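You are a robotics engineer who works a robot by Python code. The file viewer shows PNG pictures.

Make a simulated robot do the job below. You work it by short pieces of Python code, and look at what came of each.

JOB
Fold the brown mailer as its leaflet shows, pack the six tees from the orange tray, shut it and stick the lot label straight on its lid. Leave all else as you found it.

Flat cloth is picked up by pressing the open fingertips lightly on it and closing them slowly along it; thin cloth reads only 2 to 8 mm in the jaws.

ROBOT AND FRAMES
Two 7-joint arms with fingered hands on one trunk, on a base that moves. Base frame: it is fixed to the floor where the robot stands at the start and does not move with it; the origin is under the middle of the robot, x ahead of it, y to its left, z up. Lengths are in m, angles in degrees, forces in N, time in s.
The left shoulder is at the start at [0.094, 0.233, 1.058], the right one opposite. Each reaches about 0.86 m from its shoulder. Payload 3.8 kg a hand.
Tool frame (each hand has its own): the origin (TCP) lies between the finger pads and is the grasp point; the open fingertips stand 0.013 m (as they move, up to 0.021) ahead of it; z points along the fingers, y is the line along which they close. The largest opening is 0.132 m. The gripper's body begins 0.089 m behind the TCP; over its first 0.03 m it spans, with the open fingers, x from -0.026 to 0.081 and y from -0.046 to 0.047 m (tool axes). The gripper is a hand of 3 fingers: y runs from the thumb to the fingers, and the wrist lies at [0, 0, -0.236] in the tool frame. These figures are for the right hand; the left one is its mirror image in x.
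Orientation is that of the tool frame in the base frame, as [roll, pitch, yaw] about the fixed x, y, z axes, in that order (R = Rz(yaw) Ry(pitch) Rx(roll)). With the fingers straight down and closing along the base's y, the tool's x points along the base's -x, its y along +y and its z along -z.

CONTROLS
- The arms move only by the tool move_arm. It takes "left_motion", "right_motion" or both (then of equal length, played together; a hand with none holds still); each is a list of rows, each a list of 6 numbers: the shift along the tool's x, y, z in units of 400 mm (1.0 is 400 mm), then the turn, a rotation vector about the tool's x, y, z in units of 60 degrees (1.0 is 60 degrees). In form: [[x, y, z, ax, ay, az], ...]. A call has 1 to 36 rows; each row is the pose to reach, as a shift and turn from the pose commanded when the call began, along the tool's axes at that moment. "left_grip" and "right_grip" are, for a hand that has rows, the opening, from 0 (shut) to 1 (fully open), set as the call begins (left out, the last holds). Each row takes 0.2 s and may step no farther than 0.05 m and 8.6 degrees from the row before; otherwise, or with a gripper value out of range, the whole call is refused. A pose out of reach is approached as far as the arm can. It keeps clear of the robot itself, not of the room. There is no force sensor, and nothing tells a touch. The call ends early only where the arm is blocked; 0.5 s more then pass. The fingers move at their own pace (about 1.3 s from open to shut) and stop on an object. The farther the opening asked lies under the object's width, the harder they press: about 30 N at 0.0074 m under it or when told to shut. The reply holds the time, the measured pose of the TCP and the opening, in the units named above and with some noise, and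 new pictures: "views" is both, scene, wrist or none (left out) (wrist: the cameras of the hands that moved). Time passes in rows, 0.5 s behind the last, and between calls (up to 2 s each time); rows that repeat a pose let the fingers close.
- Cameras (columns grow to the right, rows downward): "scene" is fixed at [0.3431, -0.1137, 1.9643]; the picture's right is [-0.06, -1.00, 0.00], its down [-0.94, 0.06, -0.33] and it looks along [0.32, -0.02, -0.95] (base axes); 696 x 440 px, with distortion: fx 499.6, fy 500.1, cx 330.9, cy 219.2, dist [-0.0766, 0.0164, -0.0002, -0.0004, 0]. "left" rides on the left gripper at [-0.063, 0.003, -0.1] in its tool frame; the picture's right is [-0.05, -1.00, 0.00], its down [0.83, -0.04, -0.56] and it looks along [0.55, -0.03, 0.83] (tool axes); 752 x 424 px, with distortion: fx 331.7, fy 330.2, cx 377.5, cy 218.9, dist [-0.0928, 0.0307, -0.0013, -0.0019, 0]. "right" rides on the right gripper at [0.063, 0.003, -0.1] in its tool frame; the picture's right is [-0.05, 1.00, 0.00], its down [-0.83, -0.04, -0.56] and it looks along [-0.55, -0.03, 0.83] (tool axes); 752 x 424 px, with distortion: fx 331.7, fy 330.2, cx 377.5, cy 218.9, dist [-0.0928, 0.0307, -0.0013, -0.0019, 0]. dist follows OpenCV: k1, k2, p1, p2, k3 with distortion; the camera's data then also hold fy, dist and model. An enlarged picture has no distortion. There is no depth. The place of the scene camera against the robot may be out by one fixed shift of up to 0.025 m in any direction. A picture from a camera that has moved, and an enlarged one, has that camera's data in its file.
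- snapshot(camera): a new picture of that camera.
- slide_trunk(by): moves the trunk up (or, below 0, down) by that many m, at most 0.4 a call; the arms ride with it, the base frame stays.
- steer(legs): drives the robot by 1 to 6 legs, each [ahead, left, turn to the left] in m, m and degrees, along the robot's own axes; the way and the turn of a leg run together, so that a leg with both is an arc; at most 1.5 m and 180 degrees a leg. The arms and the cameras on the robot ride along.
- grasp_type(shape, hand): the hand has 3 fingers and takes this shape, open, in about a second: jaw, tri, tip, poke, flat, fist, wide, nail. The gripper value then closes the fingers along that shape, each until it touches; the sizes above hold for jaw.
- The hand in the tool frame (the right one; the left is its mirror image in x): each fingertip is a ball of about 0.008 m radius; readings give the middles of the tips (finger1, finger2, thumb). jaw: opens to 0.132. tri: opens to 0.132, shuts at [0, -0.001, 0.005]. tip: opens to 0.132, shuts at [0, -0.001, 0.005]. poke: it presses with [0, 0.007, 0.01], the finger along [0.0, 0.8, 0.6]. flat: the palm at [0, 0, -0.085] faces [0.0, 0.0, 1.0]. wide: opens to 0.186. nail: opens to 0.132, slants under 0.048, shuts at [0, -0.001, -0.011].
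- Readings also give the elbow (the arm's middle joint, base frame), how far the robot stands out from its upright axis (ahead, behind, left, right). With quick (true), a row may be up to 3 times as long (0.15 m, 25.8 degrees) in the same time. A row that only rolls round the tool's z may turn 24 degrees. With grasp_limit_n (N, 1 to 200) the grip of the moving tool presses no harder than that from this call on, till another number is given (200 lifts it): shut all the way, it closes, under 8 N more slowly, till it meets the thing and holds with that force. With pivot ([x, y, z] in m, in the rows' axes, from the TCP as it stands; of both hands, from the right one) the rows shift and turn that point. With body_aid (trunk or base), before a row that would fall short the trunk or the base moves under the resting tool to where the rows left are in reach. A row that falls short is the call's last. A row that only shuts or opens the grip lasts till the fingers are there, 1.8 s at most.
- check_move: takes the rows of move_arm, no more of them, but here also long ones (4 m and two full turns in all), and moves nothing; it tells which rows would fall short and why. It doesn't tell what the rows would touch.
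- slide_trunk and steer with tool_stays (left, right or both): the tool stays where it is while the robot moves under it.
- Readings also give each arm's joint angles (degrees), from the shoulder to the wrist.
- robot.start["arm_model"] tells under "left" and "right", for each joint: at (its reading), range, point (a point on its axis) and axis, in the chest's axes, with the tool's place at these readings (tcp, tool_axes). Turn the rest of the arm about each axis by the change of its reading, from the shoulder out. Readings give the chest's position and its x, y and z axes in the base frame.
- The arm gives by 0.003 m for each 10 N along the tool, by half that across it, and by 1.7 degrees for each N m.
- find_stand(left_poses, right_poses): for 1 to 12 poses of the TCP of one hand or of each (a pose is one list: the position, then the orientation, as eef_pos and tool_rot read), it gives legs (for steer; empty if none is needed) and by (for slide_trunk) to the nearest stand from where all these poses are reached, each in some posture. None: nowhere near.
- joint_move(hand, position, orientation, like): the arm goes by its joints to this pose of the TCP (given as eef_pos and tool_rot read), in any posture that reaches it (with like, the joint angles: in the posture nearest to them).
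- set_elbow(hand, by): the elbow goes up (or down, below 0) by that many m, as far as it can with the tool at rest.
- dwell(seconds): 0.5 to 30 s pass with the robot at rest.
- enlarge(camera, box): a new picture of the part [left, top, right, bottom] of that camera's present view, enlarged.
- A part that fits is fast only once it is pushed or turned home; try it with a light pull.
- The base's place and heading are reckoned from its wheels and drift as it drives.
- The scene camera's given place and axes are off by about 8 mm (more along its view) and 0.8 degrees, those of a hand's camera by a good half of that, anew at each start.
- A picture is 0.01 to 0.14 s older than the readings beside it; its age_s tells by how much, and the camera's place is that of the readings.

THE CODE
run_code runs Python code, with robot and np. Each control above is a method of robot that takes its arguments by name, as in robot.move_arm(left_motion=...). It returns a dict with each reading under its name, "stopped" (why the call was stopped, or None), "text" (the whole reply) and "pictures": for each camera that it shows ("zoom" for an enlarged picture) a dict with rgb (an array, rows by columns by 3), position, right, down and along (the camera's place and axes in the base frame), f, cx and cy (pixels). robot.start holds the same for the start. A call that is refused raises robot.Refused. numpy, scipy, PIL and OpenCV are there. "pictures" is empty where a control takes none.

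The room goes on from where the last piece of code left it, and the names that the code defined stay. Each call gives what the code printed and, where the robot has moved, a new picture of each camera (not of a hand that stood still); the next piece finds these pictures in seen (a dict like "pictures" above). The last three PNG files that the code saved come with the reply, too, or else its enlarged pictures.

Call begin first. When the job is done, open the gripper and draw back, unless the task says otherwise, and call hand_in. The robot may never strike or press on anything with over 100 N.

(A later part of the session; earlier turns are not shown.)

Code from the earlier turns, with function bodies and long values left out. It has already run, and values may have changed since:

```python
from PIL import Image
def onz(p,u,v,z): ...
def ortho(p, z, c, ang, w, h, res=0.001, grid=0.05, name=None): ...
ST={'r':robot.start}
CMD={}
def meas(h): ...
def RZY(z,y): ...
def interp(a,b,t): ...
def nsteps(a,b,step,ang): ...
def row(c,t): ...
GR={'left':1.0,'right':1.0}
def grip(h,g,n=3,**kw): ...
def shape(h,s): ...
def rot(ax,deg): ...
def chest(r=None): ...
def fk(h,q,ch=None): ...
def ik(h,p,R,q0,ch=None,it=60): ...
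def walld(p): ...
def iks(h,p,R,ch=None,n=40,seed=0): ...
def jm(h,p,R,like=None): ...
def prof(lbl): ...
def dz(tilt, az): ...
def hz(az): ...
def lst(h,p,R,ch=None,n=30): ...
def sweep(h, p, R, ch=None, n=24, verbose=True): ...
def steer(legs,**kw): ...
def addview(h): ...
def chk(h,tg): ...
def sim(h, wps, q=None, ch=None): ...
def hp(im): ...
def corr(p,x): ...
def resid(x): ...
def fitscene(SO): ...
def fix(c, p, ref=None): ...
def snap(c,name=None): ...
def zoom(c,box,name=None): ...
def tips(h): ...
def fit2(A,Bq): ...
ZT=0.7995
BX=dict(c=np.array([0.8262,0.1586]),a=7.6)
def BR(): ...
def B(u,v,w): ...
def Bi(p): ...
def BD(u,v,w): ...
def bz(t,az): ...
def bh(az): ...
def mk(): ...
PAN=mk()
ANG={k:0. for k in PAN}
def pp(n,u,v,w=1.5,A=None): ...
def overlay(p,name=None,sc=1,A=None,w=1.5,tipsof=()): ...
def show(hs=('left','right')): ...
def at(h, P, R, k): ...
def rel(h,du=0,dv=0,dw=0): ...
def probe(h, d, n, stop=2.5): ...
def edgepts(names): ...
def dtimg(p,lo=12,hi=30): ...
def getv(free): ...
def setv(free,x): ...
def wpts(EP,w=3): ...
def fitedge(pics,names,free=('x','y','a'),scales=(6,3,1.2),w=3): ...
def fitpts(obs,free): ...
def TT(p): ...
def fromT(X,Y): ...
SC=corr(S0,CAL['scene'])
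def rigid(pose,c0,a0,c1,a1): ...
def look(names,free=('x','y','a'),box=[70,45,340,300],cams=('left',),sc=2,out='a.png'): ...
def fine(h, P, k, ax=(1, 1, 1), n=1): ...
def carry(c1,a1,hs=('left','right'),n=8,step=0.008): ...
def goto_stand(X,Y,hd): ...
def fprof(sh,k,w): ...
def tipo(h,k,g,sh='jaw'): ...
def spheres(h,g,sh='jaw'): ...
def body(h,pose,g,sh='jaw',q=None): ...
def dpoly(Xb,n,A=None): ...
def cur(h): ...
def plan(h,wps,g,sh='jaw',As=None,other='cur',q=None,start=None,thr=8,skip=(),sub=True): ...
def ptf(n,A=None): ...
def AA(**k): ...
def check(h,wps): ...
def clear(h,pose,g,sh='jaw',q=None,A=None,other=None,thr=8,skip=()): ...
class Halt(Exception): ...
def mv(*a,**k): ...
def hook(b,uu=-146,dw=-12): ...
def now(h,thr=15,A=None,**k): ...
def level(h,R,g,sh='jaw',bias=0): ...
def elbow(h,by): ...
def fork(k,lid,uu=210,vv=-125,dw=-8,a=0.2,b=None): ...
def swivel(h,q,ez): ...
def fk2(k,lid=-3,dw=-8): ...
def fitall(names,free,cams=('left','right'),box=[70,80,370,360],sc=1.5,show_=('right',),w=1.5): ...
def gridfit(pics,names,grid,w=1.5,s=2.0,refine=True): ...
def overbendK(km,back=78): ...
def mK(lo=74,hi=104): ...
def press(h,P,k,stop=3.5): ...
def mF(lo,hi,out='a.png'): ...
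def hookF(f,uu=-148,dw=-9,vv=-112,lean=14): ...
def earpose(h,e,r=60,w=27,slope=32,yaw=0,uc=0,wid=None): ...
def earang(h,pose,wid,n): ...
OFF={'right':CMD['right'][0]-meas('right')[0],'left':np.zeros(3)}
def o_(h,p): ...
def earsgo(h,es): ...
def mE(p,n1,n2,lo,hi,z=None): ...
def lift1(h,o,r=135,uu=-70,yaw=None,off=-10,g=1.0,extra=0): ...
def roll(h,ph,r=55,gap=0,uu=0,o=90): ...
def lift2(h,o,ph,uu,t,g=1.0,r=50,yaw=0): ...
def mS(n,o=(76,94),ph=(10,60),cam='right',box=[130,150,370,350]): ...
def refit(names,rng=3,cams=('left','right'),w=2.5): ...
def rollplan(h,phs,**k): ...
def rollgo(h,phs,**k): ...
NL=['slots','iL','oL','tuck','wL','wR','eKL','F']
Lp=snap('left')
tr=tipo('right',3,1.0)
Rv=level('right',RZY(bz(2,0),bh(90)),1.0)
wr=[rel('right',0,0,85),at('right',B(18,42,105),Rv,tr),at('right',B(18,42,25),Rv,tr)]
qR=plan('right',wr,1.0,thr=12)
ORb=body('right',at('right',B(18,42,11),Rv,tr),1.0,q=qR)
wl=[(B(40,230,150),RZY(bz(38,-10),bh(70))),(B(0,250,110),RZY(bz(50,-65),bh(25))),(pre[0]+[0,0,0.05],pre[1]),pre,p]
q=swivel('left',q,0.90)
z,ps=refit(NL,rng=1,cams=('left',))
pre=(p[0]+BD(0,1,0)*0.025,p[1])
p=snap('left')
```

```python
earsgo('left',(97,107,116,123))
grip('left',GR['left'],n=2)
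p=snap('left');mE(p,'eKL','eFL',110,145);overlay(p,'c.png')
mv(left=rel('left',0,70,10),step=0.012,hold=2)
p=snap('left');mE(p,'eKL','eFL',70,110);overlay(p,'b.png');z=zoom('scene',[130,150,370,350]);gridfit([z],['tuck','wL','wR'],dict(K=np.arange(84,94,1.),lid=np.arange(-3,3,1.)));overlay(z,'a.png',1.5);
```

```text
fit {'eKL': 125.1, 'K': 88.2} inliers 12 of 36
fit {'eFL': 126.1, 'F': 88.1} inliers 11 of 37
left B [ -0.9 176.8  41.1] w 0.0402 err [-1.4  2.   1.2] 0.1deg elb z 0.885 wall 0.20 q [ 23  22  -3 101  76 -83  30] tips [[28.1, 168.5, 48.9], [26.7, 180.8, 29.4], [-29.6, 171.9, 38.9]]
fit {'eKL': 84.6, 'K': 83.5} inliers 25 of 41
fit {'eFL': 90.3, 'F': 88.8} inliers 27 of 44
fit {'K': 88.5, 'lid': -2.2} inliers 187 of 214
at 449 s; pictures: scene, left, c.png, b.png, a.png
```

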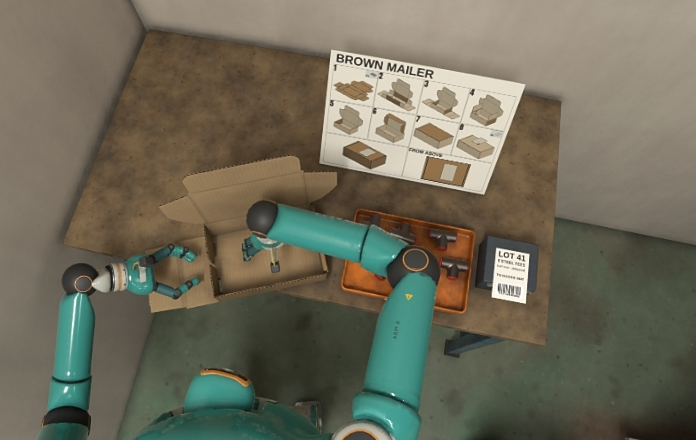

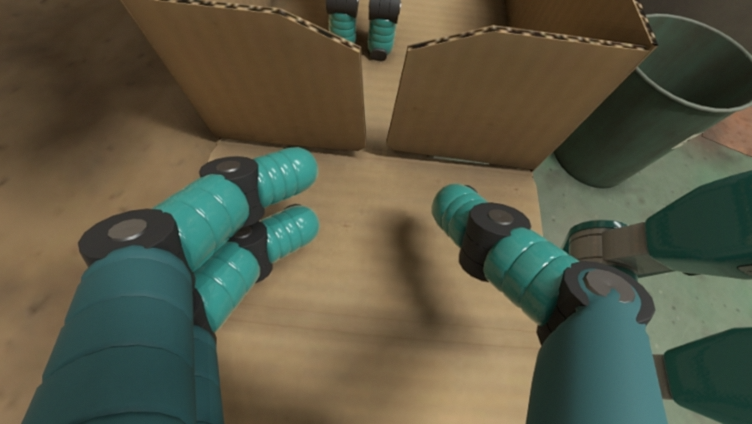

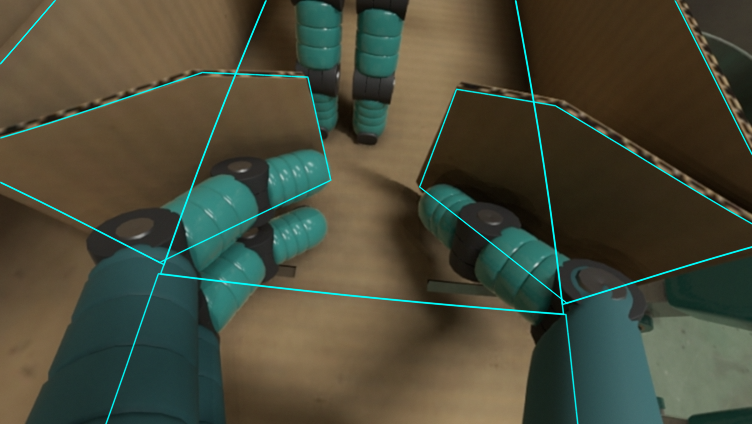

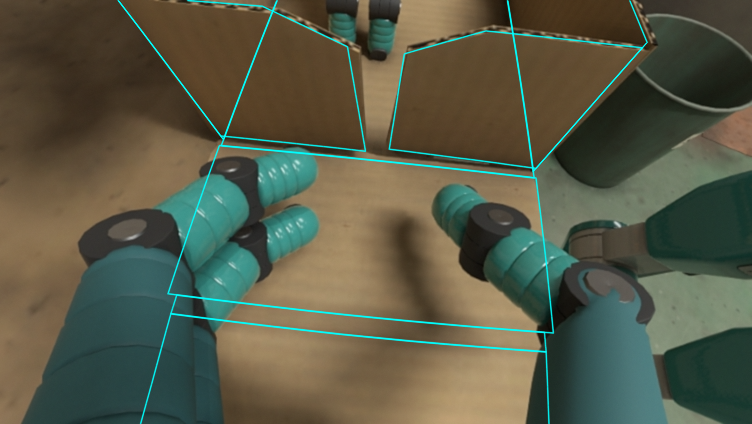

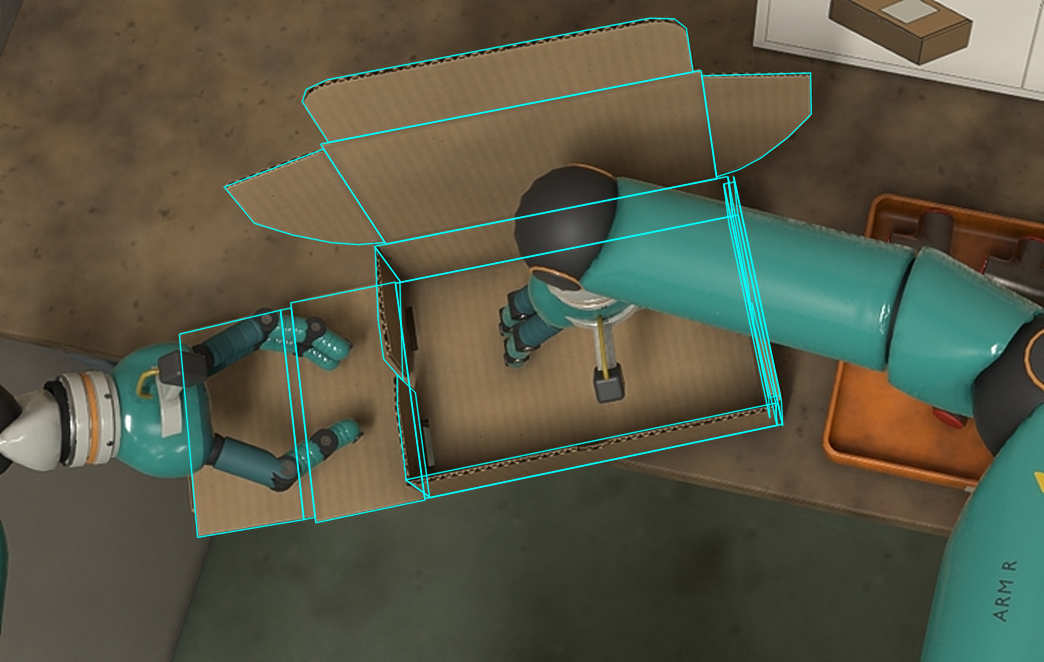

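```python
ANG.update(K=88.3,lid=-1.5,F=88.5,eKL=88,eFL=90)
L2=[lift2('left',o,ph,uu,t,yaw=y) for o,ph,uu,t,y in((0,0,-8,0,32),(10,8,-8,12,32),(21,15,-8,28,30),(32,20,-8,38,26),(43,22,-6,46,20),(55,25,-4,53,12),(68,28,-2,60,5),(80,31,0,66,0),(90,35,0,70,0))]
p0=(L2[0][0][0]-[0,0,0.016],L2[0][0][1]);pre=(p0[0]+BD(-0.7,0.7,0)*0.085,p0[1])
app=[(B(-20,250,100),RZY(bz(60,-80),bh(5))),(B(-70,300,90),RZY(BD(0.5,-1,-0.3),BD(0.5,0,1))),(pre[0]+[0,0,0.10],pre[1]),pre,p0]
q=plan('left',app,1.0,thr=12)
q=plan('left',[l[0] for l in L2],1.0,As=[l[1] for l in L2],q=q,start=p0,thr=10);c=L2[-1][0]
for ph in(45,70,90,112,135,160):
    p,g,A=roll('left',ph);print(ph,round(g*132),end=' ');q=plan('left',[p],g,As=[A],q=q,start=c,thr=8,sub=False);c=p
```

```text
0 ok [ 17  28   8 112  83 -86  35] ez 0.89 wall 0.17 {}
1 ok [ -6  20  18 121  91 -72 -40] ez 0.88 wall 0.24 {}
2 ok [ -6   9  23  95 106 -77 -96] ez 0.86 wall 0.30 {}
3 ok [   1    9   24   69  107  -81 -116] ez 0.85 wall 0.28 {}
4 ok [   9    6   21   65  103  -75 -115] ez 0.85 wall 0.29 {}
0 ok [   8    5   20   70  103  -74 -112] ez 0.85 wall 0.29 {'iL:f1tip': 1, 'iL:f2tip': 1, 'iL:f1': 2, 'iL:f2': 2}
1 ok [  2   9  16  89  92 -67 -99] ez 0.85 wall 0.29 {'iL:f1tip': 0, 'iL:f2tip': 1, 'iL:f1': 1, 'iL:f2': 1}
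2 ok [  1  16  12 107  76 -66 -81] ez 0.86 wall 0.25 {'iL:f1tip': -1, 'iL:f1': 0, 'iL:f2tip': 1, 'iL:f2': 2}
3 ok [  4  22   9 116  66 -73 -67] ez 0.87 wall 0.22 {'iL:f1tip': -1, 'iL:f1': 1, 'iL:f2tip': 2, 'iL:f2': 3}
4 ok [ 12  27   6 119  62 -83 -57] ez 0.89 wall 0.18 {'iL:f1tip': -1, 'iL:f1': 1, 'iL:f2tip': 2, 'iL:f2': 4}
5 ok [ 23  31   0 118  63 -94 -48] ez 0.91 wall 0.15 {'iL:f1tip': -1, 'iL:f1': 2, 'iL:f2tip': 2, 'iL:f2': 4}
6 ok [  35   31   -6  115   63 -104  -40] ez 0.93 wall 0.15 {'iL:f1tip': 0, 'iL:f2tip': 1, 'iL:f1': 3, 'iL:f2': 5}
7 ok [  44   29  -12  110   63 -111  -35] ez 0.95 wall 0.16 {'iL:f1tip': 0, 'iL:f2tip': 1, 'iL:f1': 4, 'iL:f2': 5}
8 ok [  48   27  -17  108   60 -113  -31] ez 0.96 wall 0.17 {'iL:f2tip': 1, 'iL:f1tip': 1, 'iL:f2': 5, 'iL:f1': 5}
45 89 0 ok [  53   24  -21  106   59 -113  -27] ez 0.97 wall 0.18 {'iL:f1tip': 1, 'iL:f2tip': 1, 'iL:f1': 4, 'iL:f2': 4}
70 69 0 ok [  46   22  -19  105   59 -102  -32] ez 0.94 wall 0.20 {'iL:f1tip': 1, 'iL:f2tip': 1, 'iL:f2': 5, 'iL:f1': 5}
90 62 0 ok [  47   20  -22  103   56 -102  -32] ez 0.94 wall 0.20 {'eFL:thtip': 7, 'eKL:thtip': 4, 'oL:thtip': 1, 'oL:th': 5, 'iL:f1tip': 0, 'iL:f2tip': 0, 'iL:f1': 6, 'iL:f2': 6}
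112 58 0 ok [  50   19  -27  100   52 -105  -30] ez 0.95 wall 0.21 {'eFL:thtip': 6, 'eKL:thtip': 4, 'eKL:th': 7, 'oL:thtip': 1, 'oL:th': 5, 'iL:f1tip': 0, 'iL:f2tip': 0, 'iL:f1': 6, 'iL:f2': 6}
135 48 0 ok [  52   19  -31   97   49 -107  -29] ez 0.96 wall 0.21 {'eFL:thtip': 6, 'eKL:thtip': 4, 'eKL:th': 7, 'oL:thtip': 1, 'oL:th': 5, 'iL:f1tip': 1, 'iL:f2tip': 1, 'iL:f1': 6, 'iL:f2': 6, 'OTHER:f2': 7}
160 29 0 ok [  53   18  -34   95   47 -109  -28] ez 0.96 wall 0.22 {'eFL:thtip': 6, 'eKL:thtip': 4, 'eKL:th': 7, 'oL:thtip': 1, 'oL:th': 5, 'iL:f2tip': 1, 'iL:f1tip': 1, 'iL:f1': 5, 'iL:f2': 5}
at 449 s; pictures: none, as the robot has not moved
```

```python
mv(right=rel('right',0,0,16),quiet=True)
mv(right=at('right',B(18,-101,22),Rv,tipo('right',2,0.9)),rg=0.9,hold=2,quiet=True);press('right',(18,-101),2,stop=6.5)
mv(left=app[0],quiet=True);shape('left','jaw');check('left',app[1:])
mv(left=app[1:4],hold=1);OFF['left']=CMD['left'][0]-meas('left')[0]
mv(left=o_('left',p0),step=0.015,hold=1)
mv(left=[o_('left',l[0]) for l in L2[:6]],step=0.012,ang=4,hold=1)
NR=['slots','tuck','wL','wR','F','oR','sR']
ANG.update(L2[5][1]);z,ps=refit(NR,rng=2,cams=('right',));overlay(z,'a.png',1.5);overlay(snap('left'),'b.png');
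```

```text
probe -0.8 [np.float64(0.2), np.float64(-0.6), np.float64(-0.8), np.float64(0.8), np.float64(0.7), np.float64(2.5), np.float64(3.8), np.float64(5.4)]
right B [ 19.1 -41.3  15. ] w 0.1176 err [2.6 1.6 5.4] 0.4deg elb z 1.103 wall 0.83 q [ 76  45 -73  94  74 -80 -30] tips [[7.5, 25.4, 10.6], [30.7, 25.3, 10.0], [18.3, -110.4, 11.1]]
every row is in reach
left fingertips at the last pose, as now bent (base frame): [[0.596, 0.258, 0.772], [0.614, 0.274, 0.774], [0.604, 0.267, 0.626]]
left B [-72.2 332.  -97.2] w 0.132 err [-1.5  1.7  1.8] 0.3deg elb z 0.853 wall 0.28 q [   1    9   24   69  107  -82 -116] tips [[-79.4, 320.9, -23.4], [-59.8, 334.2, -24.1], [-70.7, 328.5, -173.9]]
left B [  -9.3  268.  -100.5] w 0.132 err [-0.1 -0.6  0.3] 0.1deg elb z 0.848 wall 0.29 q [  10    5   21   64  103  -75 -116] tips [[-16.3, 256.7, -26.8], [3.3, 270.0, -27.4], [-7.9, 264.7, -177.2]]
left B [ -3.9 258.   77.1] w 0.1319 err [-0.4  0.9 -0.7] 0.4deg elb z 0.901 wall 0.16 q [ 23  30   1 118  62 -95 -48] tips [[-15.1, 194.4, 116.0], [8.4, 198.1, 119.1], [-3.5, 317.3, 28.3]]
fit {'x': 651.1, 'y': 4.1, 'a': 8.3} inliers 372 of 522
at 470 s; pictures: scene, right, left, a.png, b.png
```

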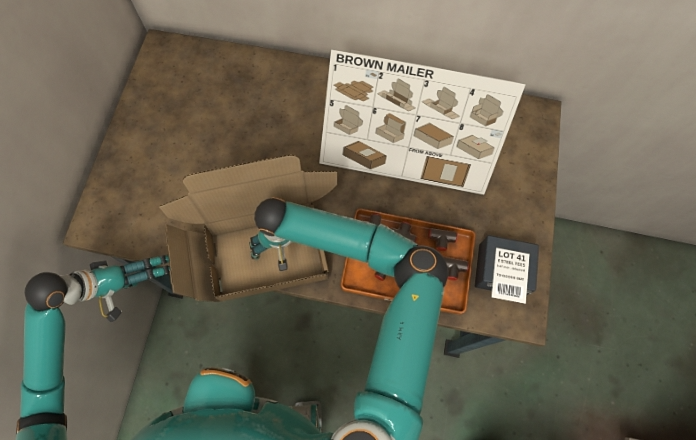

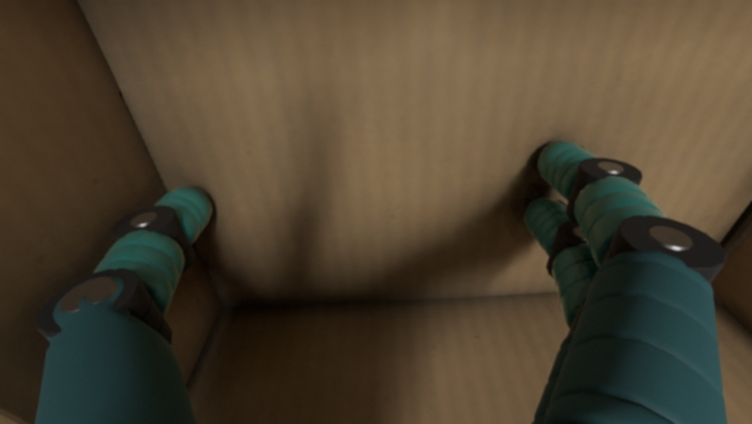

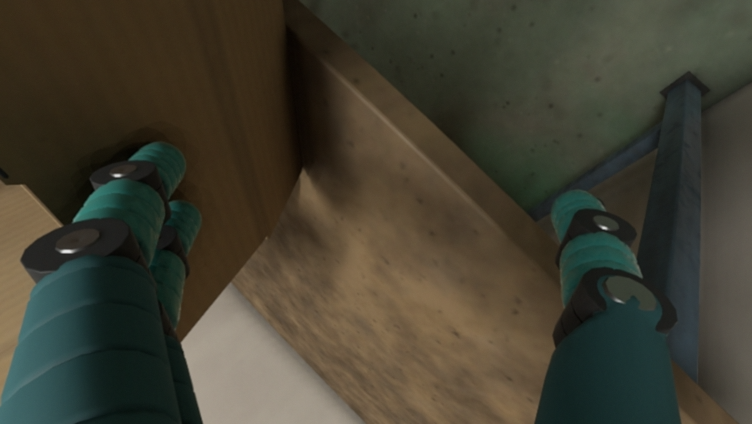

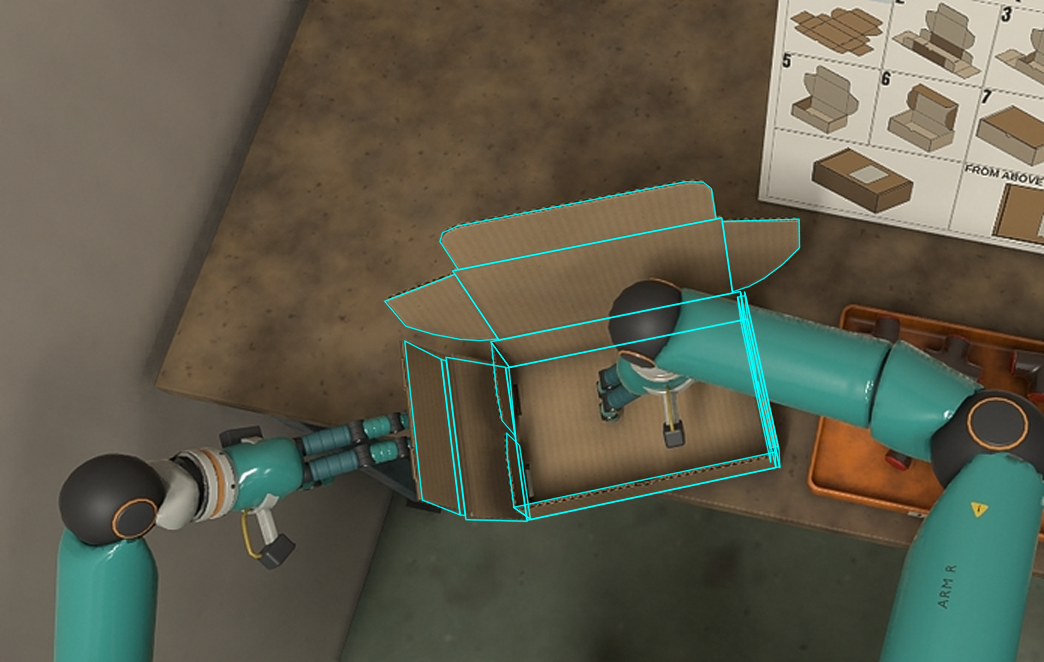

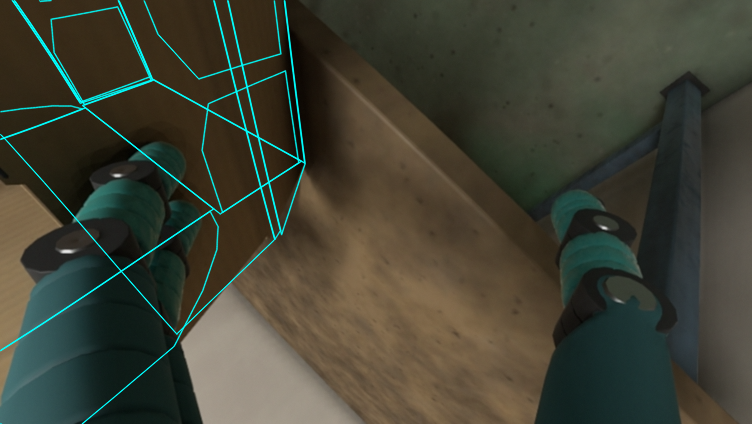

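```python
L2=[lift2('left',o,ph,uu,t,yaw=y) for o,ph,uu,t,y in((68,28,-2,58,5),(80,31,0,63,0),(90,35,0,66,0))]
mv(left=[o_('left',l[0]) for l in L2],step=0.012,ang=4,hold=1)
rollgo('left',(45,57,70,80,90,101,112),gap=1)
z,ps=refit(NR,rng=2,cams=('right',));overlay(z,'a.png',1.5);overlay(snap('left'),'b.png');
```

```text
left B [ -0.6 175.8 106. ] w 0.1319 err [-2.1  0.3 -0.8] 0.4deg elb z 0.987 wall 0.13 q [ 49  36 -25 109  69 -99 -28] tips [[-13.1, 105.7, 130.2], [10.7, 107.0, 131.3], [-0.6, 244.4, 71.6]]
left B [ -0.8 105.2  64.5] w 0.058 err [-2.3  1.   1. ] 0.2deg elb z 0.996 wall 0.16 q [ 57  30 -40 101  63 -94 -22] tips [[-13.9, 67.3, 71.7], [11.6, 68.2, 72.0], [-1.2, 139.5, 48.2]]
fit {'x': 650.6, 'y': 5.5, 'a': 8.5} inliers 328 of 522
at 478 s; pictures: scene, left, a.png, b.png
```

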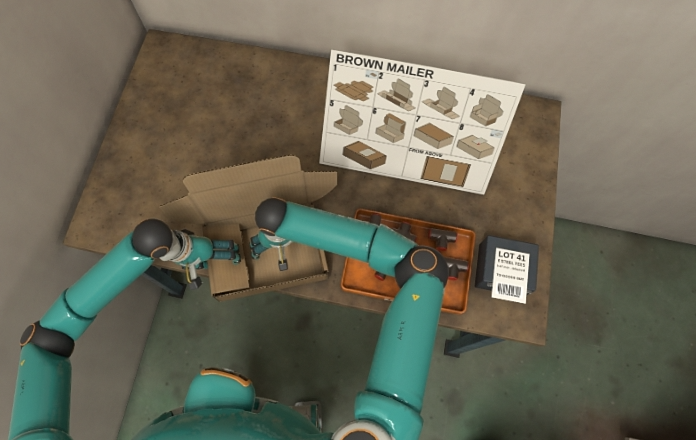

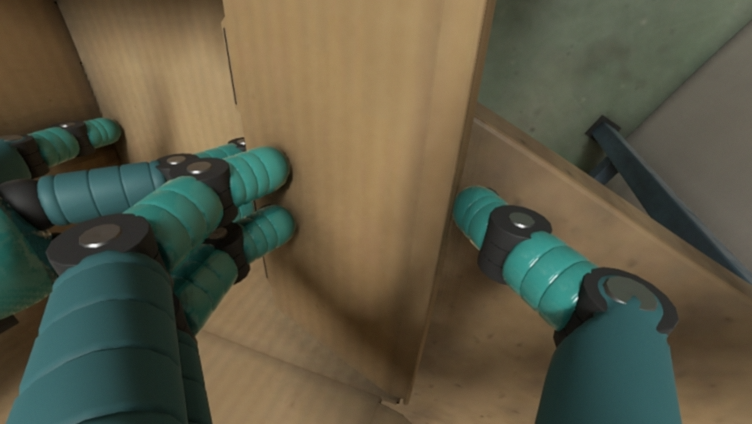

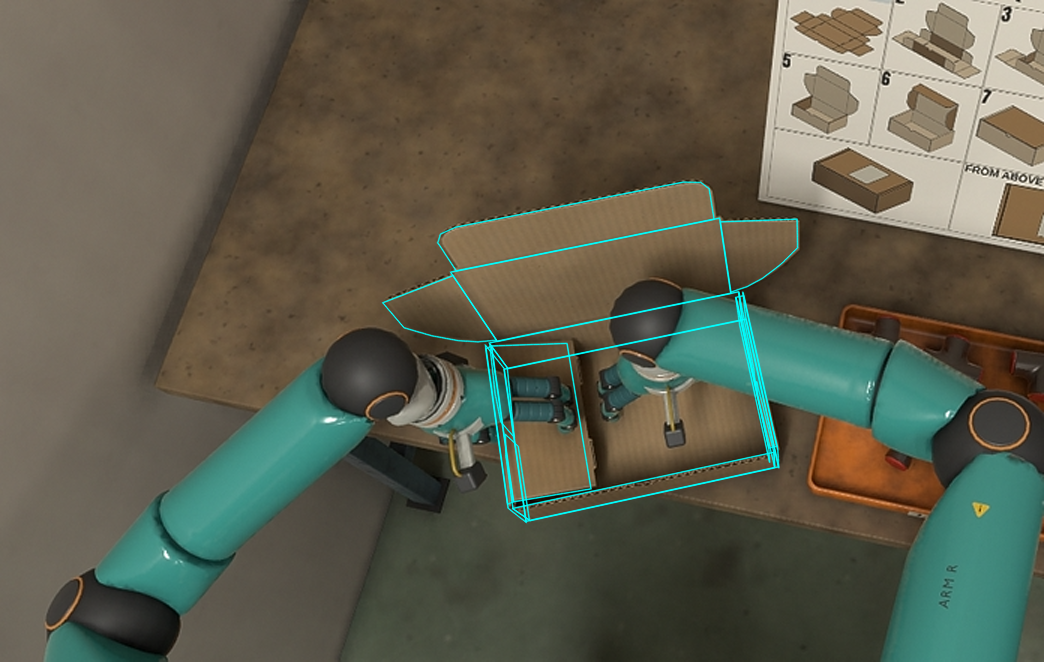

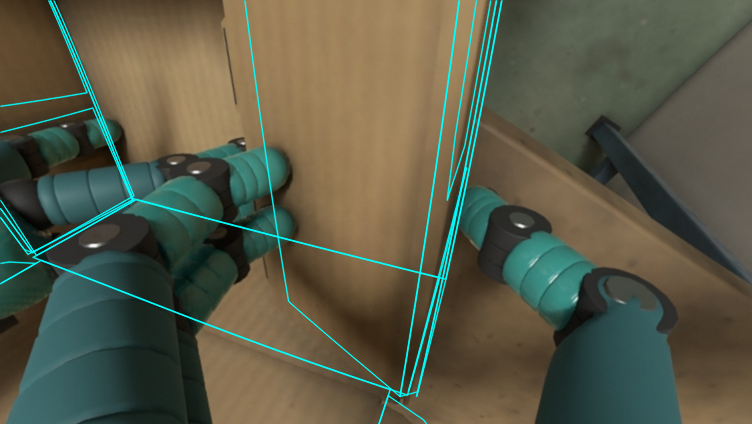

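```python
BX['c']=np.array([0.6510,0.0043]);BX['a']=8.2
rollgo('left',(123,135,146,155),gap=0.5)
Rl=RZY(bz(0,0),bh(-90))
def lowp(vf,w,vt=139.5):
    wid=vt-vf-16.5;return at('left',B(0,vf,w),Rl,tipo('left',3,wid/132)),wid/132
for vf,w in((93,26),(96,20),(98,16.5)):
    p,g=lowp(vf,w);mv(left=o_('left',p),lg=g,step=0.006,ang=4,hold=1)
mv(right=rel('right',0,8,22),quiet=True)
p,g=lowp(103,16);mv(left=o_('left',p),lg=0.0,step=0.004,hold=7);print(ST['r']['left_fingertips'])
zoom('left',[280,0,480,330],'c.png');
```

```text
left B [ -0.  115.7  35.5] w 0.0323 err [-1.5  2.   0.1] 0.5deg elb z 1.006 wall 0.18 q [ 61  27 -47  96  59 -99 -20] tips [[-11.6, 93.4, 34.9], [11.9, 93.2, 34.2], [0.3, 136.3, 30.8]]
left B [ -0.4 114.3  28.6] w 0.0275 err [-1.9  0.  -0.6] 0.2deg elb z 1.015 wall 0.20 q [  65   25  -52   92   58 -102  -17] tips [[-11.9, 94.6, 23.5], [11.9, 94.3, 23.0], [0.2, 135.6, 25.0]]
left B [ -0.6 114.3  25.9] w 0.0273 err [-2.1 -1.6  2.7] 0.5deg elb z 1.016 wall 0.19 q [  65   25  -52   91   58 -101  -18] tips [[-12.7, 93.7, 20.6], [12.2, 93.4, 20.8], [-0.4, 137.5, 22.0]]
left B [  0.3 115.7  22.7] w 0.0272 err [-1.2 -1.1  3. ] 0.5deg elb z 1.012 wall 0.19 q [  64   25  -52   92   58 -101  -18] tips [[-10.8, 95.9, 19.3], [12.6, 96.2, 18.6], [0.1, 136.4, 19.5]]
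left B [ -0.  121.1  21.6] w 0.0155 err [-1.5  1.8  2.4] 0.2deg elb z 1.014 wall 0.19 q [  64   26  -52   92   58 -101  -18] tips [[-12.2, 111.1, 19.2], [11.9, 111.1, 19.3], [0.5, 130.6, 21.5]]
[[-0.0122, 0.01, 0.0024], [0.0119, 0.01, 0.0023], [0.0005, -0.0095, 0.0001]]
at 488 s; pictures: scene, right, left, c.png
```

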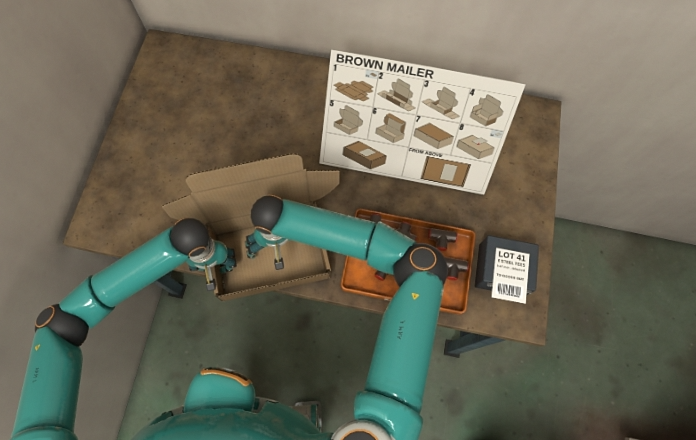

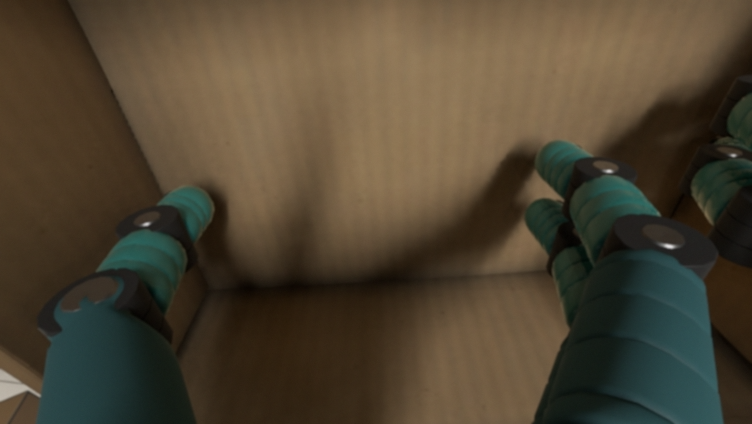

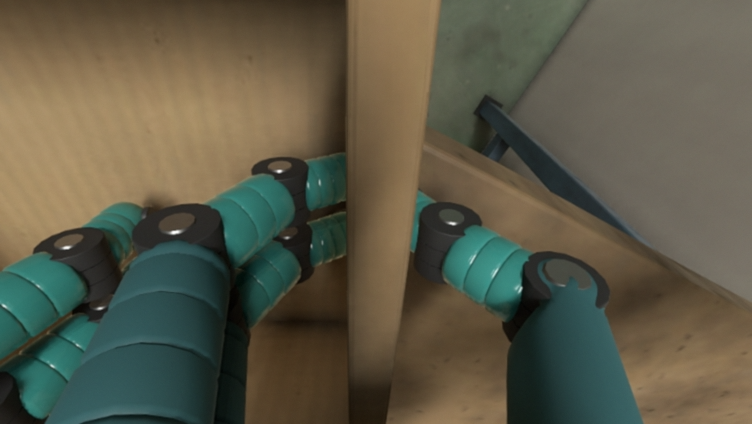

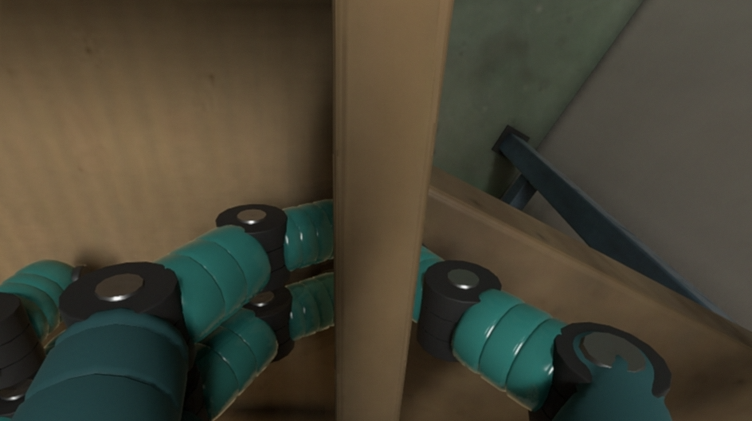

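```python
mv(right=rel('right',-10,10,110),quiet=True);mv(right=(B(-50,-200,160),RZY(bz(12,60),bh(75))),rg=0.6)
BX['c']=BX['c']+bh(90)[:2]*-0.0045
c2=fromT(0.135,-0.475);a2=2.
plan('left',[rigid(CMD['left'],BX['c'],BX['a'],c2,a2)],0.1,thr=15,skip=tuple(PAN))
mv(left=rel('left',0,0,2),quiet=True)
carry(c2,a2,hs=('left',),n=5,step=0.012)
mv(left=(None,None),lg=0.35,hold=4,quiet=True);mv(left=rel('left',0,0,95),quiet=True)
ANG.update(oL=90,sL=90,iL=90,eKL=90,eFL=90,eKR=90,eFR=90,K=89,F=89)
mv(left=(B(-40,170,160),RZY(bz(25,-30),bh(-90))))
NB=['tuck','wL','wR','F','oR','sR','oL','sL'];z,ps=refit(NB,rng=3,cams=(),w=1.5);overlay(z,'a.png',1.5);print(TT(BX['c']));zoom('scene',[185,175,335,295],'b.png');
```

```text
right B [ -47.7 -200.8  158. ] w 0.0776 err [ 2.3 -0.8 -2. ] 0.5deg elb z 1.198 wall 1.02 q [ 67  85 -54 115  97 -76 -35] tips [[-47.8, -151.8, 162.1], [-24.6, -158.1, 163.5], [-58.2, -245.4, 143.8]]
0 ok [ 72  22 -52  68  60 -94 -39] ez 1.05 wall 0.21 {'table:f1tip': 6, 'table:f2tip': 6, 'table:thtip': 7, 'table:f1': 10, 'table:f2': 10, 'table:th': 12}
left B [ -0.2 123.   19.9] w 0.0137 err [-1.7 -0.8 -1.3] 0.2deg elb z 1.047 wall 0.21 q [ 72  22 -52  69  60 -95 -39] tips [[-12.5, 114.0, 17.6], [11.6, 113.0, 17.6], [-0.7, 134.2, 17.6]]
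left B [-41.8 169.  161.4] w 0.0463 err [-1.8 -1.   1.4] 0.3deg elb z 1.068 wall 0.10 q [ 64  46 -40 115  60 -93 -25] tips [[-54.1, 137.8, 158.3], [-31.8, 138.0, 166.9], [-38.4, 198.9, 151.3]]
fit {'x': 720.5, 'y': 13.4, 'a': -0.2} inliers 501 of 592
[ 0.134 -0.478]
at 499 s; pictures: scene, right, left, a.png, b.png
```

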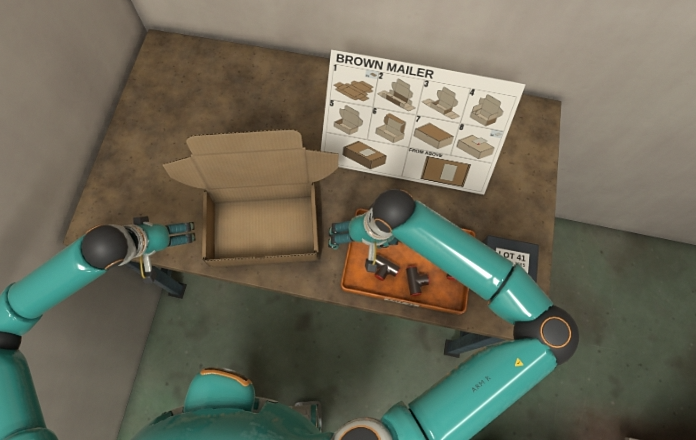

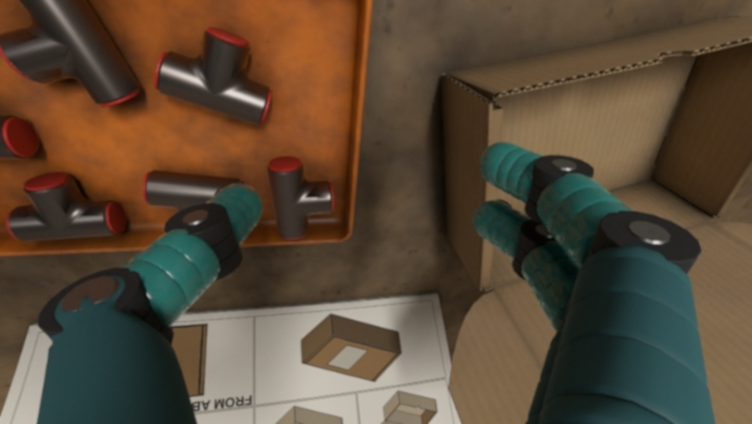

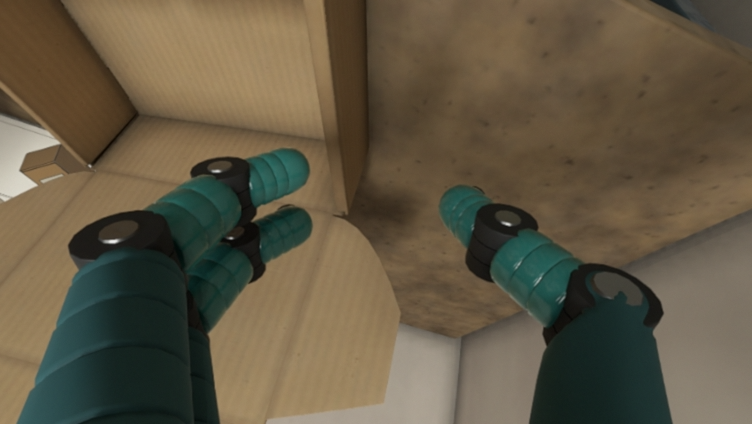

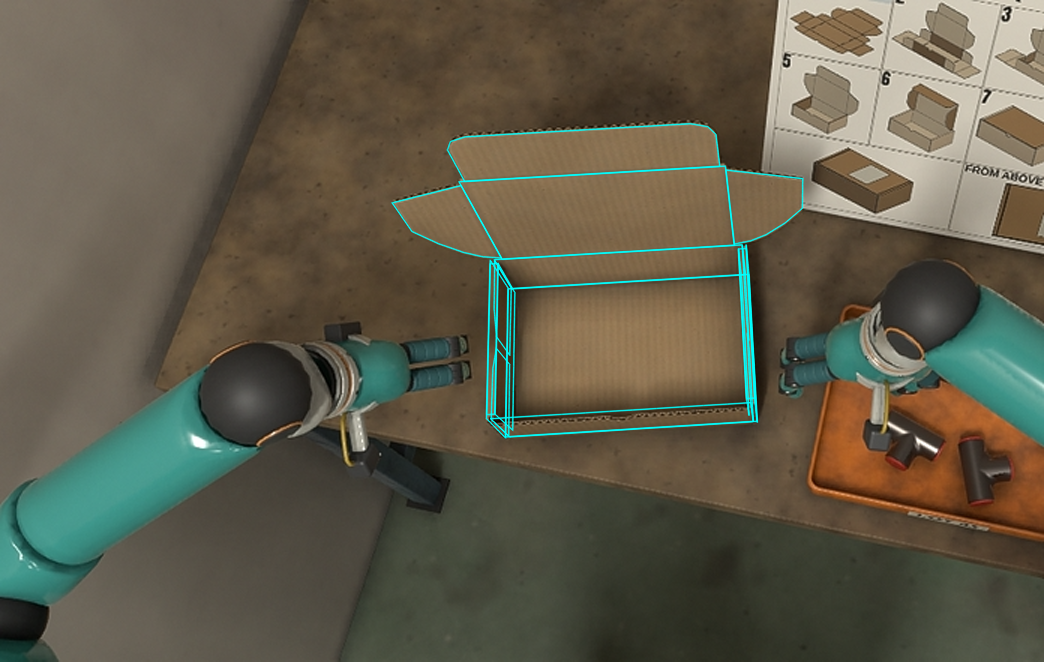

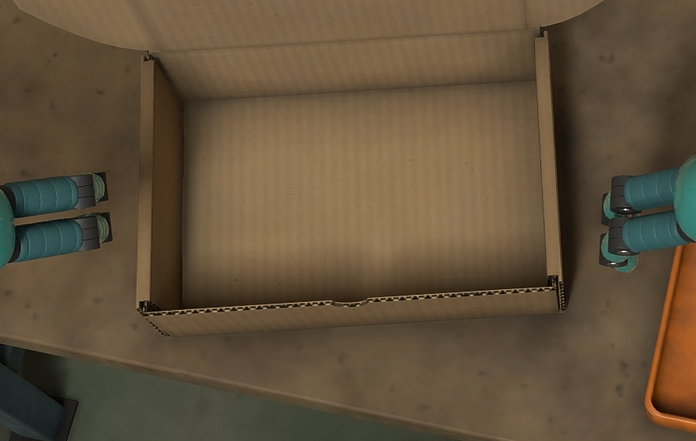

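```python
elbow('left',-0.07)
zz=zoom('scene',[185,175,335,295])
print([Bi(onz(zz,*px,ZT+0.0035)).tolist() for px in[(184,105),(183,200),(182,300)]])
def Tp(X,Y,w): return np.r_[fromT(X/1000,Y/1000),ZT+w/1000]
def th(az): return hz(az-15.3)
def tz(t,az): return dz(t,az-15.3)
Z2=zoom('scene',[330,190,490,330]) # partly hidden by the arm
wr=[(Tp(110,-760,170),RZY(tz(10,90),th(90))),(Tp(200,-830,150),RZY(tz(3,180),th(90)))]
plan('right',wr,1.0,thr=15);mv(right=wr,rg=1.0,hold=2)
Rp=snap('right')
Image.fromarray(ortho(Rp,ZT+0.018,fromT(0.125,-0.84),-15.3,0.36,0.26,res=0.0004,grid=0.02)).save('a.png')
Image.fromarray(ortho(SC,ZT+0.018,fromT(0.125,-0.84),-15.3,0.36,0.26,res=0.0004,grid=0.02)).save('b.png')
```

```text
left B [-46.1 169.5 160.4] w 0.0463 err [-1.8 -1.6  0.4] 0.2deg elb z 0.999 wall 0.15 q [  55   32  -25  114   49 -107  -36] tips [[-57.4, 138.0, 157.3], [-35.0, 138.9, 165.8], [-43.7, 199.6, 150.3]]
[[75.7, 119.5, 3.5], [7.8, 119.2, 3.5], [-61.1, 118.9, 3.5]]
0 ok [ 65  91 -53 112 102 -78 -34] ez 1.22 wall 1.03 {}
1 ok [ 71  80 -58  85  95 -91 -51] ez 1.19 wall 1.00 {}
right B [ -25.9 -354.9  151.9] w 0.132 err [1.3 2.  1.9] 0.2deg elb z 1.196 wall 0.99 q [ 71  80 -59  85  95 -91 -51] tips [[-17.6, -280.5, 148.3], [4.6, -286.9, 146.3], [-45.9, -427.8, 148.1]]
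at 502 s; pictures: scene, right, a.png, b.png
```

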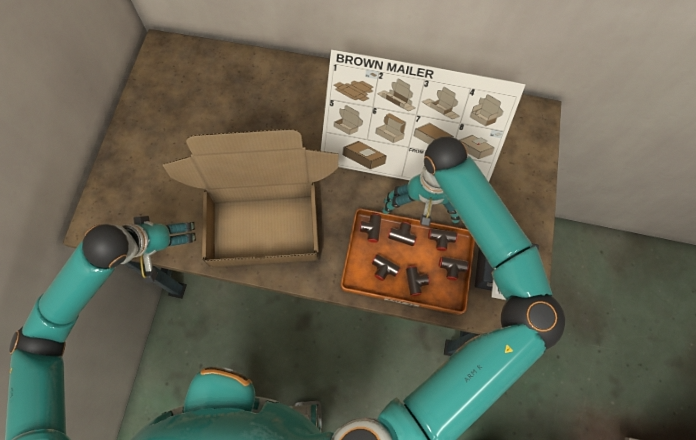

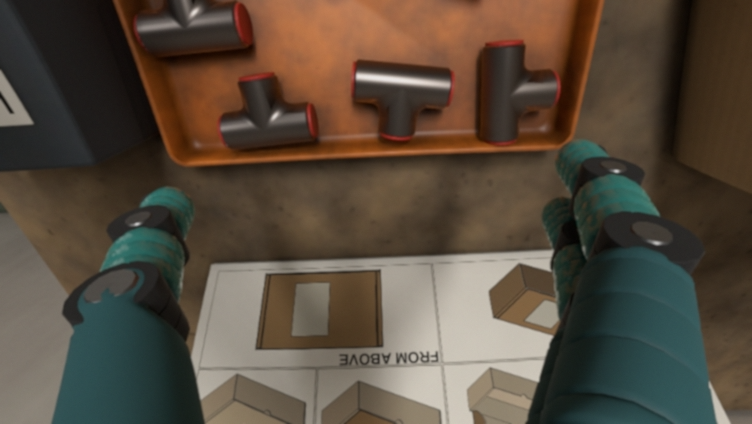

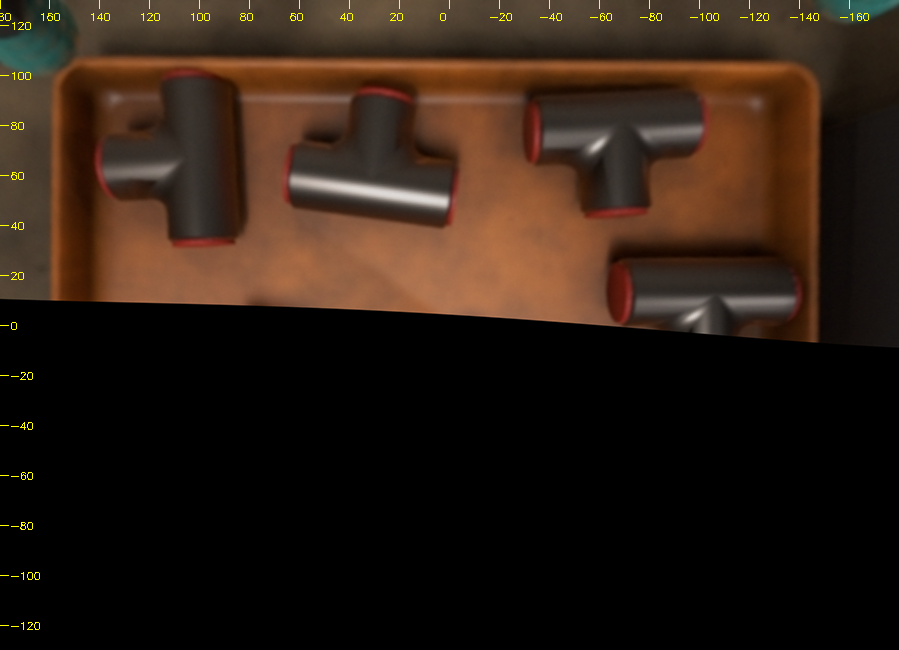

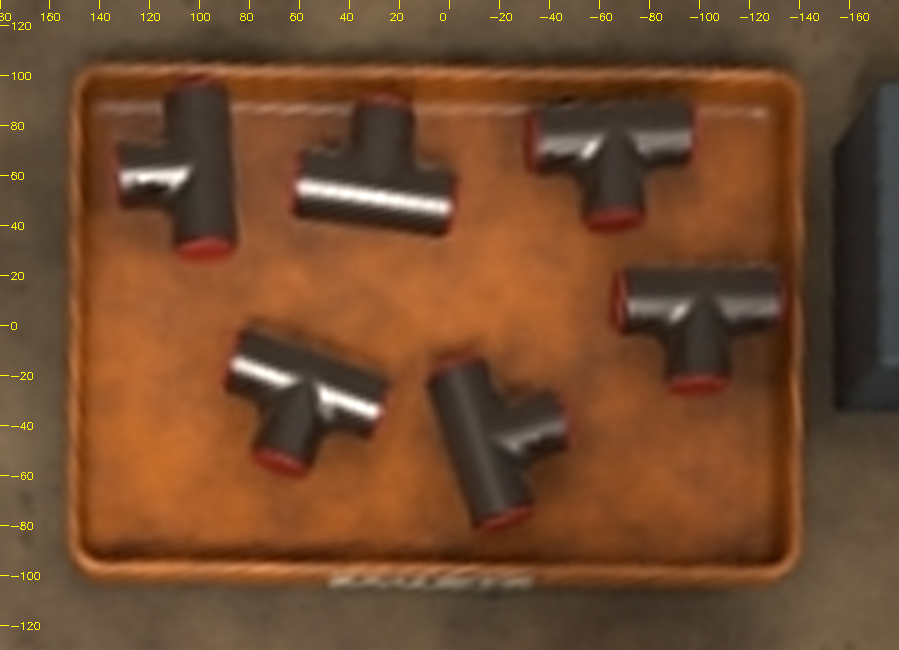

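```python
Rp1=Rp
wr=[(Tp(60,-820,150),RZY(tz(3,180),th(90)))]
plan('right',wr,1.0,thr=15);mv(right=wr,hold=2);Rp2=snap('right')
Image.fromarray(ortho(Rp2,ZT+0.018,fromT(0.125,-0.84),-15.3,0.36,0.26,res=0.0004,grid=0.02)).save('a.png')
zoom('scene',[465,225,555,315],'b.png');
```

```text
0 ok [ 63  98 -57 121  99 -81 -33] ez 1.24 wall 1.05 {}
right B [-160.3 -312.6  149.1] w 0.132 err [-0.5 -1.7 -0.9] 0.2deg elb z 1.236 wall 1.05 q [ 61  98 -55 121  99 -81 -33] tips [[-152.0, -238.2, 145.5], [-129.8, -244.5, 143.5], [-180.2, -385.5, 145.3]]
at 504 s; pictures: scene, right, a.png, b.png
```

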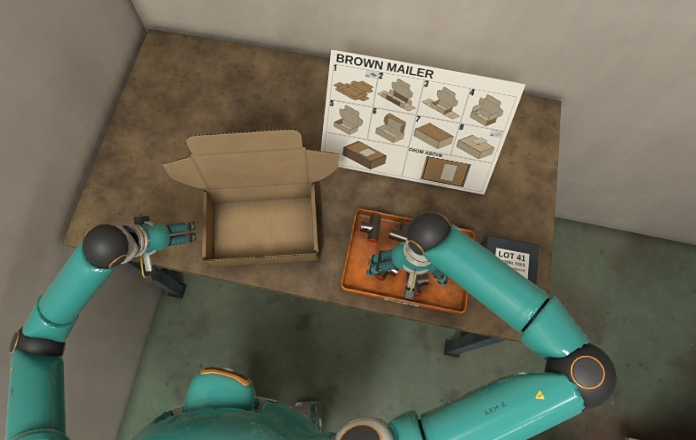

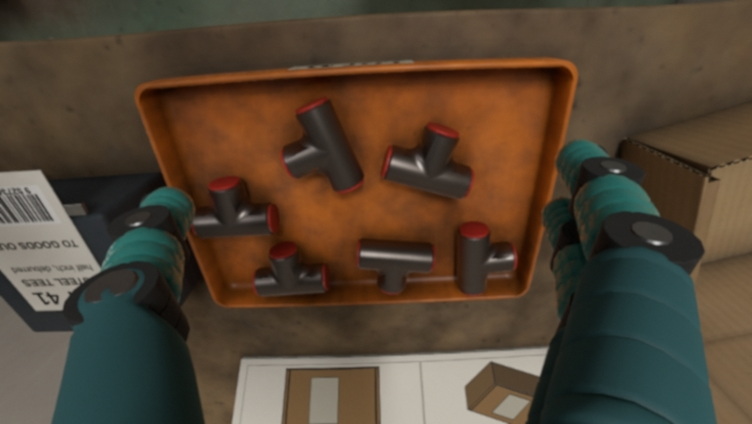

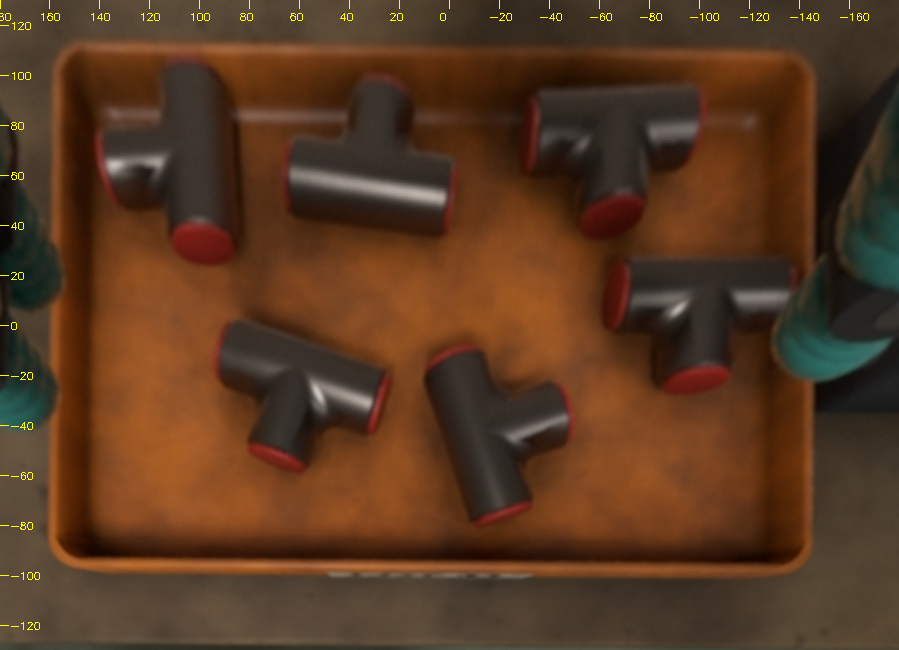

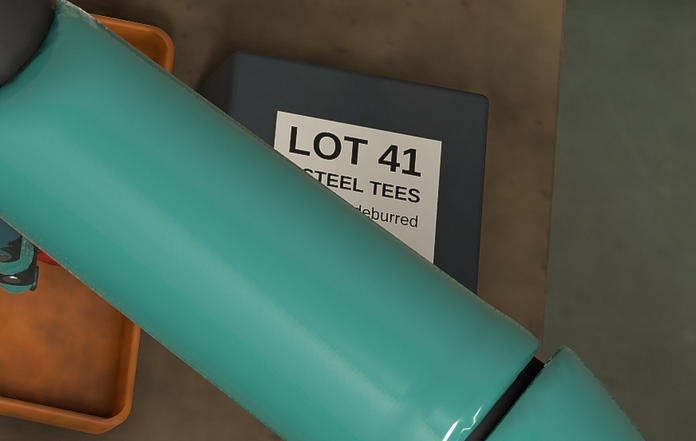

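```python
TEE={1:(67,101,94),2:(56.5,31,-7),3:(80,-66,183),4:(13.5,-101,180),5:(-45,-11.5,-73.5),6:(-21,58,162)}
def teeJ(i): X,Y,a=TEE[i];return Tp(125+X,-840+Y,16.5),a-15.3
def crotch(J,az,sg,yaw=18,dw=-0.5):
    b=hz(az);r=hz(az+90)*sg;T=J+0.0215*b+0.023*r;F=J-0.021*b+(0.023-0.0425*np.tan(np.radians(yaw)))*r
    return ((T+F)/2+[0,0,0.0045+dw/1000],RZY([0,0,-1],F-T))
def capgrip(J,az,dw=-0.5):
    b=hz(az);return (J+0.011*b+[0,0,0.0045+dw/1000],RZY([0,0,-1],-b))
def up(p,d): return (p[0]+[0,0,d/1000],p[1])
def teeclear(pose,g,skip=()):
    n,X,r=body('right',pose,g);out={}
    for i in TEE:
        if i in skip: continue
        J,az=teeJ(i);d=np.full(len(X),1e9)
        for ax,lo,hi in((hz(az+90),-33.5,33.5),(hz(az),0,35)):
            Y=(X-J)*1000;s=Y@ax;rad=np.linalg.norm(Y-s[:,None]*ax,axis=1);d=np.minimum(d,np.hypot(np.maximum(0,rad-13),np.maximum(0,np.maximum(lo-s,s-hi))))
        k=np.argmin(d-r)
        if (d-r)[k]<15: out[i]=(n[k],round((d-r)[k],1))
    T=np.array([TT(x) for x in X])*1000-[125,-840];w=(X[:,2]-ZT)*1000
    dd=np.minimum(np.minimum(98-T[:,0],T[:,0]+93),np.minimum(148-T[:,1],T[:,1]+135));e=np.where(w>27,np.hypot(np.maximum(0,dd),w-27),dd)-r;k=np.argmin(e);out['rim']=(n[k],round(e[k],1))
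    return out
for i in TEE:
    J,az=teeJ(i);print(i,[teeclear(crotch(J,az,s),0.35) for s in(1,-1)])
J,az=teeJ(6);pg=crotch(J,az,1)
plan('right',[up(pg,110),up(pg,40),pg],0.35,skip=('tray',),thr=12)
```

```text
1 [{1: ('f1tip', np.float64(4.6)), 2: ('f2', np.float64(-9.5)), 'rim': ('th', np.float64(1.2))}, {1: ('f2tip', np.float64(4.6)), 2: ('f2', np.float64(-9.5)), 'rim': ('th', np.float64(-3.0))}]
2 [{2: ('f1tip', np.float64(4.6)), 'rim': ('th', np.float64(-7.9))}, {2: ('f2tip', np.float64(4.6)), 'rim': ('th', np.float64(-1.9))}]
3 [{3: ('f1tip', np.float64(4.6)), 4: ('th', np.float64(10.1)), 'rim': ('f2', np.float64(-33.0))}, {3: ('f2tip', np.float64(4.6)), 'rim': ('f1', np.float64(-31.0))}]
4 [{3: ('f1', np.float64(5.0)), 4: ('f1tip', np.float64(4.6)), 'rim': ('th', np.float64(-3.0))}, {3: ('f1tip', np.float64(-5.6)), 4: ('f2tip', np.float64(4.6)), 'rim': ('f2', np.float64(15.6))}]
5 [{5: ('f1tip', np.float64(4.6)), 6: ('f2', np.float64(-8.3)), 'rim': ('f1', np.float64(19.5))}, {5: ('f2tip', np.float64(4.6)), 6: ('f2', np.float64(-1.6)), 'rim': ('f1', np.float64(12.6))}]
6 [{6: ('f1tip', np.float64(4.6)), 'rim': ('th', np.float64(15.5))}, {2: ('f1', np.float64(13.4)), 6: ('f2tip', np.float64(4.6)), 'rim': ('th', np.float64(33.1))}]
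0 ok [ 64  91 -58 115  93 -81  59] ez 1.21 wall 1.03 {}
1 ok [ 58  86 -62 113  86 -74  60] ez 1.18 wall 1.03 {}
2 ok [ 55  83 -64 110  81 -70  60] ez 1.16 wall 1.03 {'table:f1tip': 7, 'table:f2tip': 7, 'table:thtip': 8, 'table:f1': 11, 'table:f2': 11}
at 504 s; pictures: none, as the robot has not moved
```

```python
import inspect
p=snap('scene')
```

```text
at 504 s; pictures: none, as the robot has not moved
```

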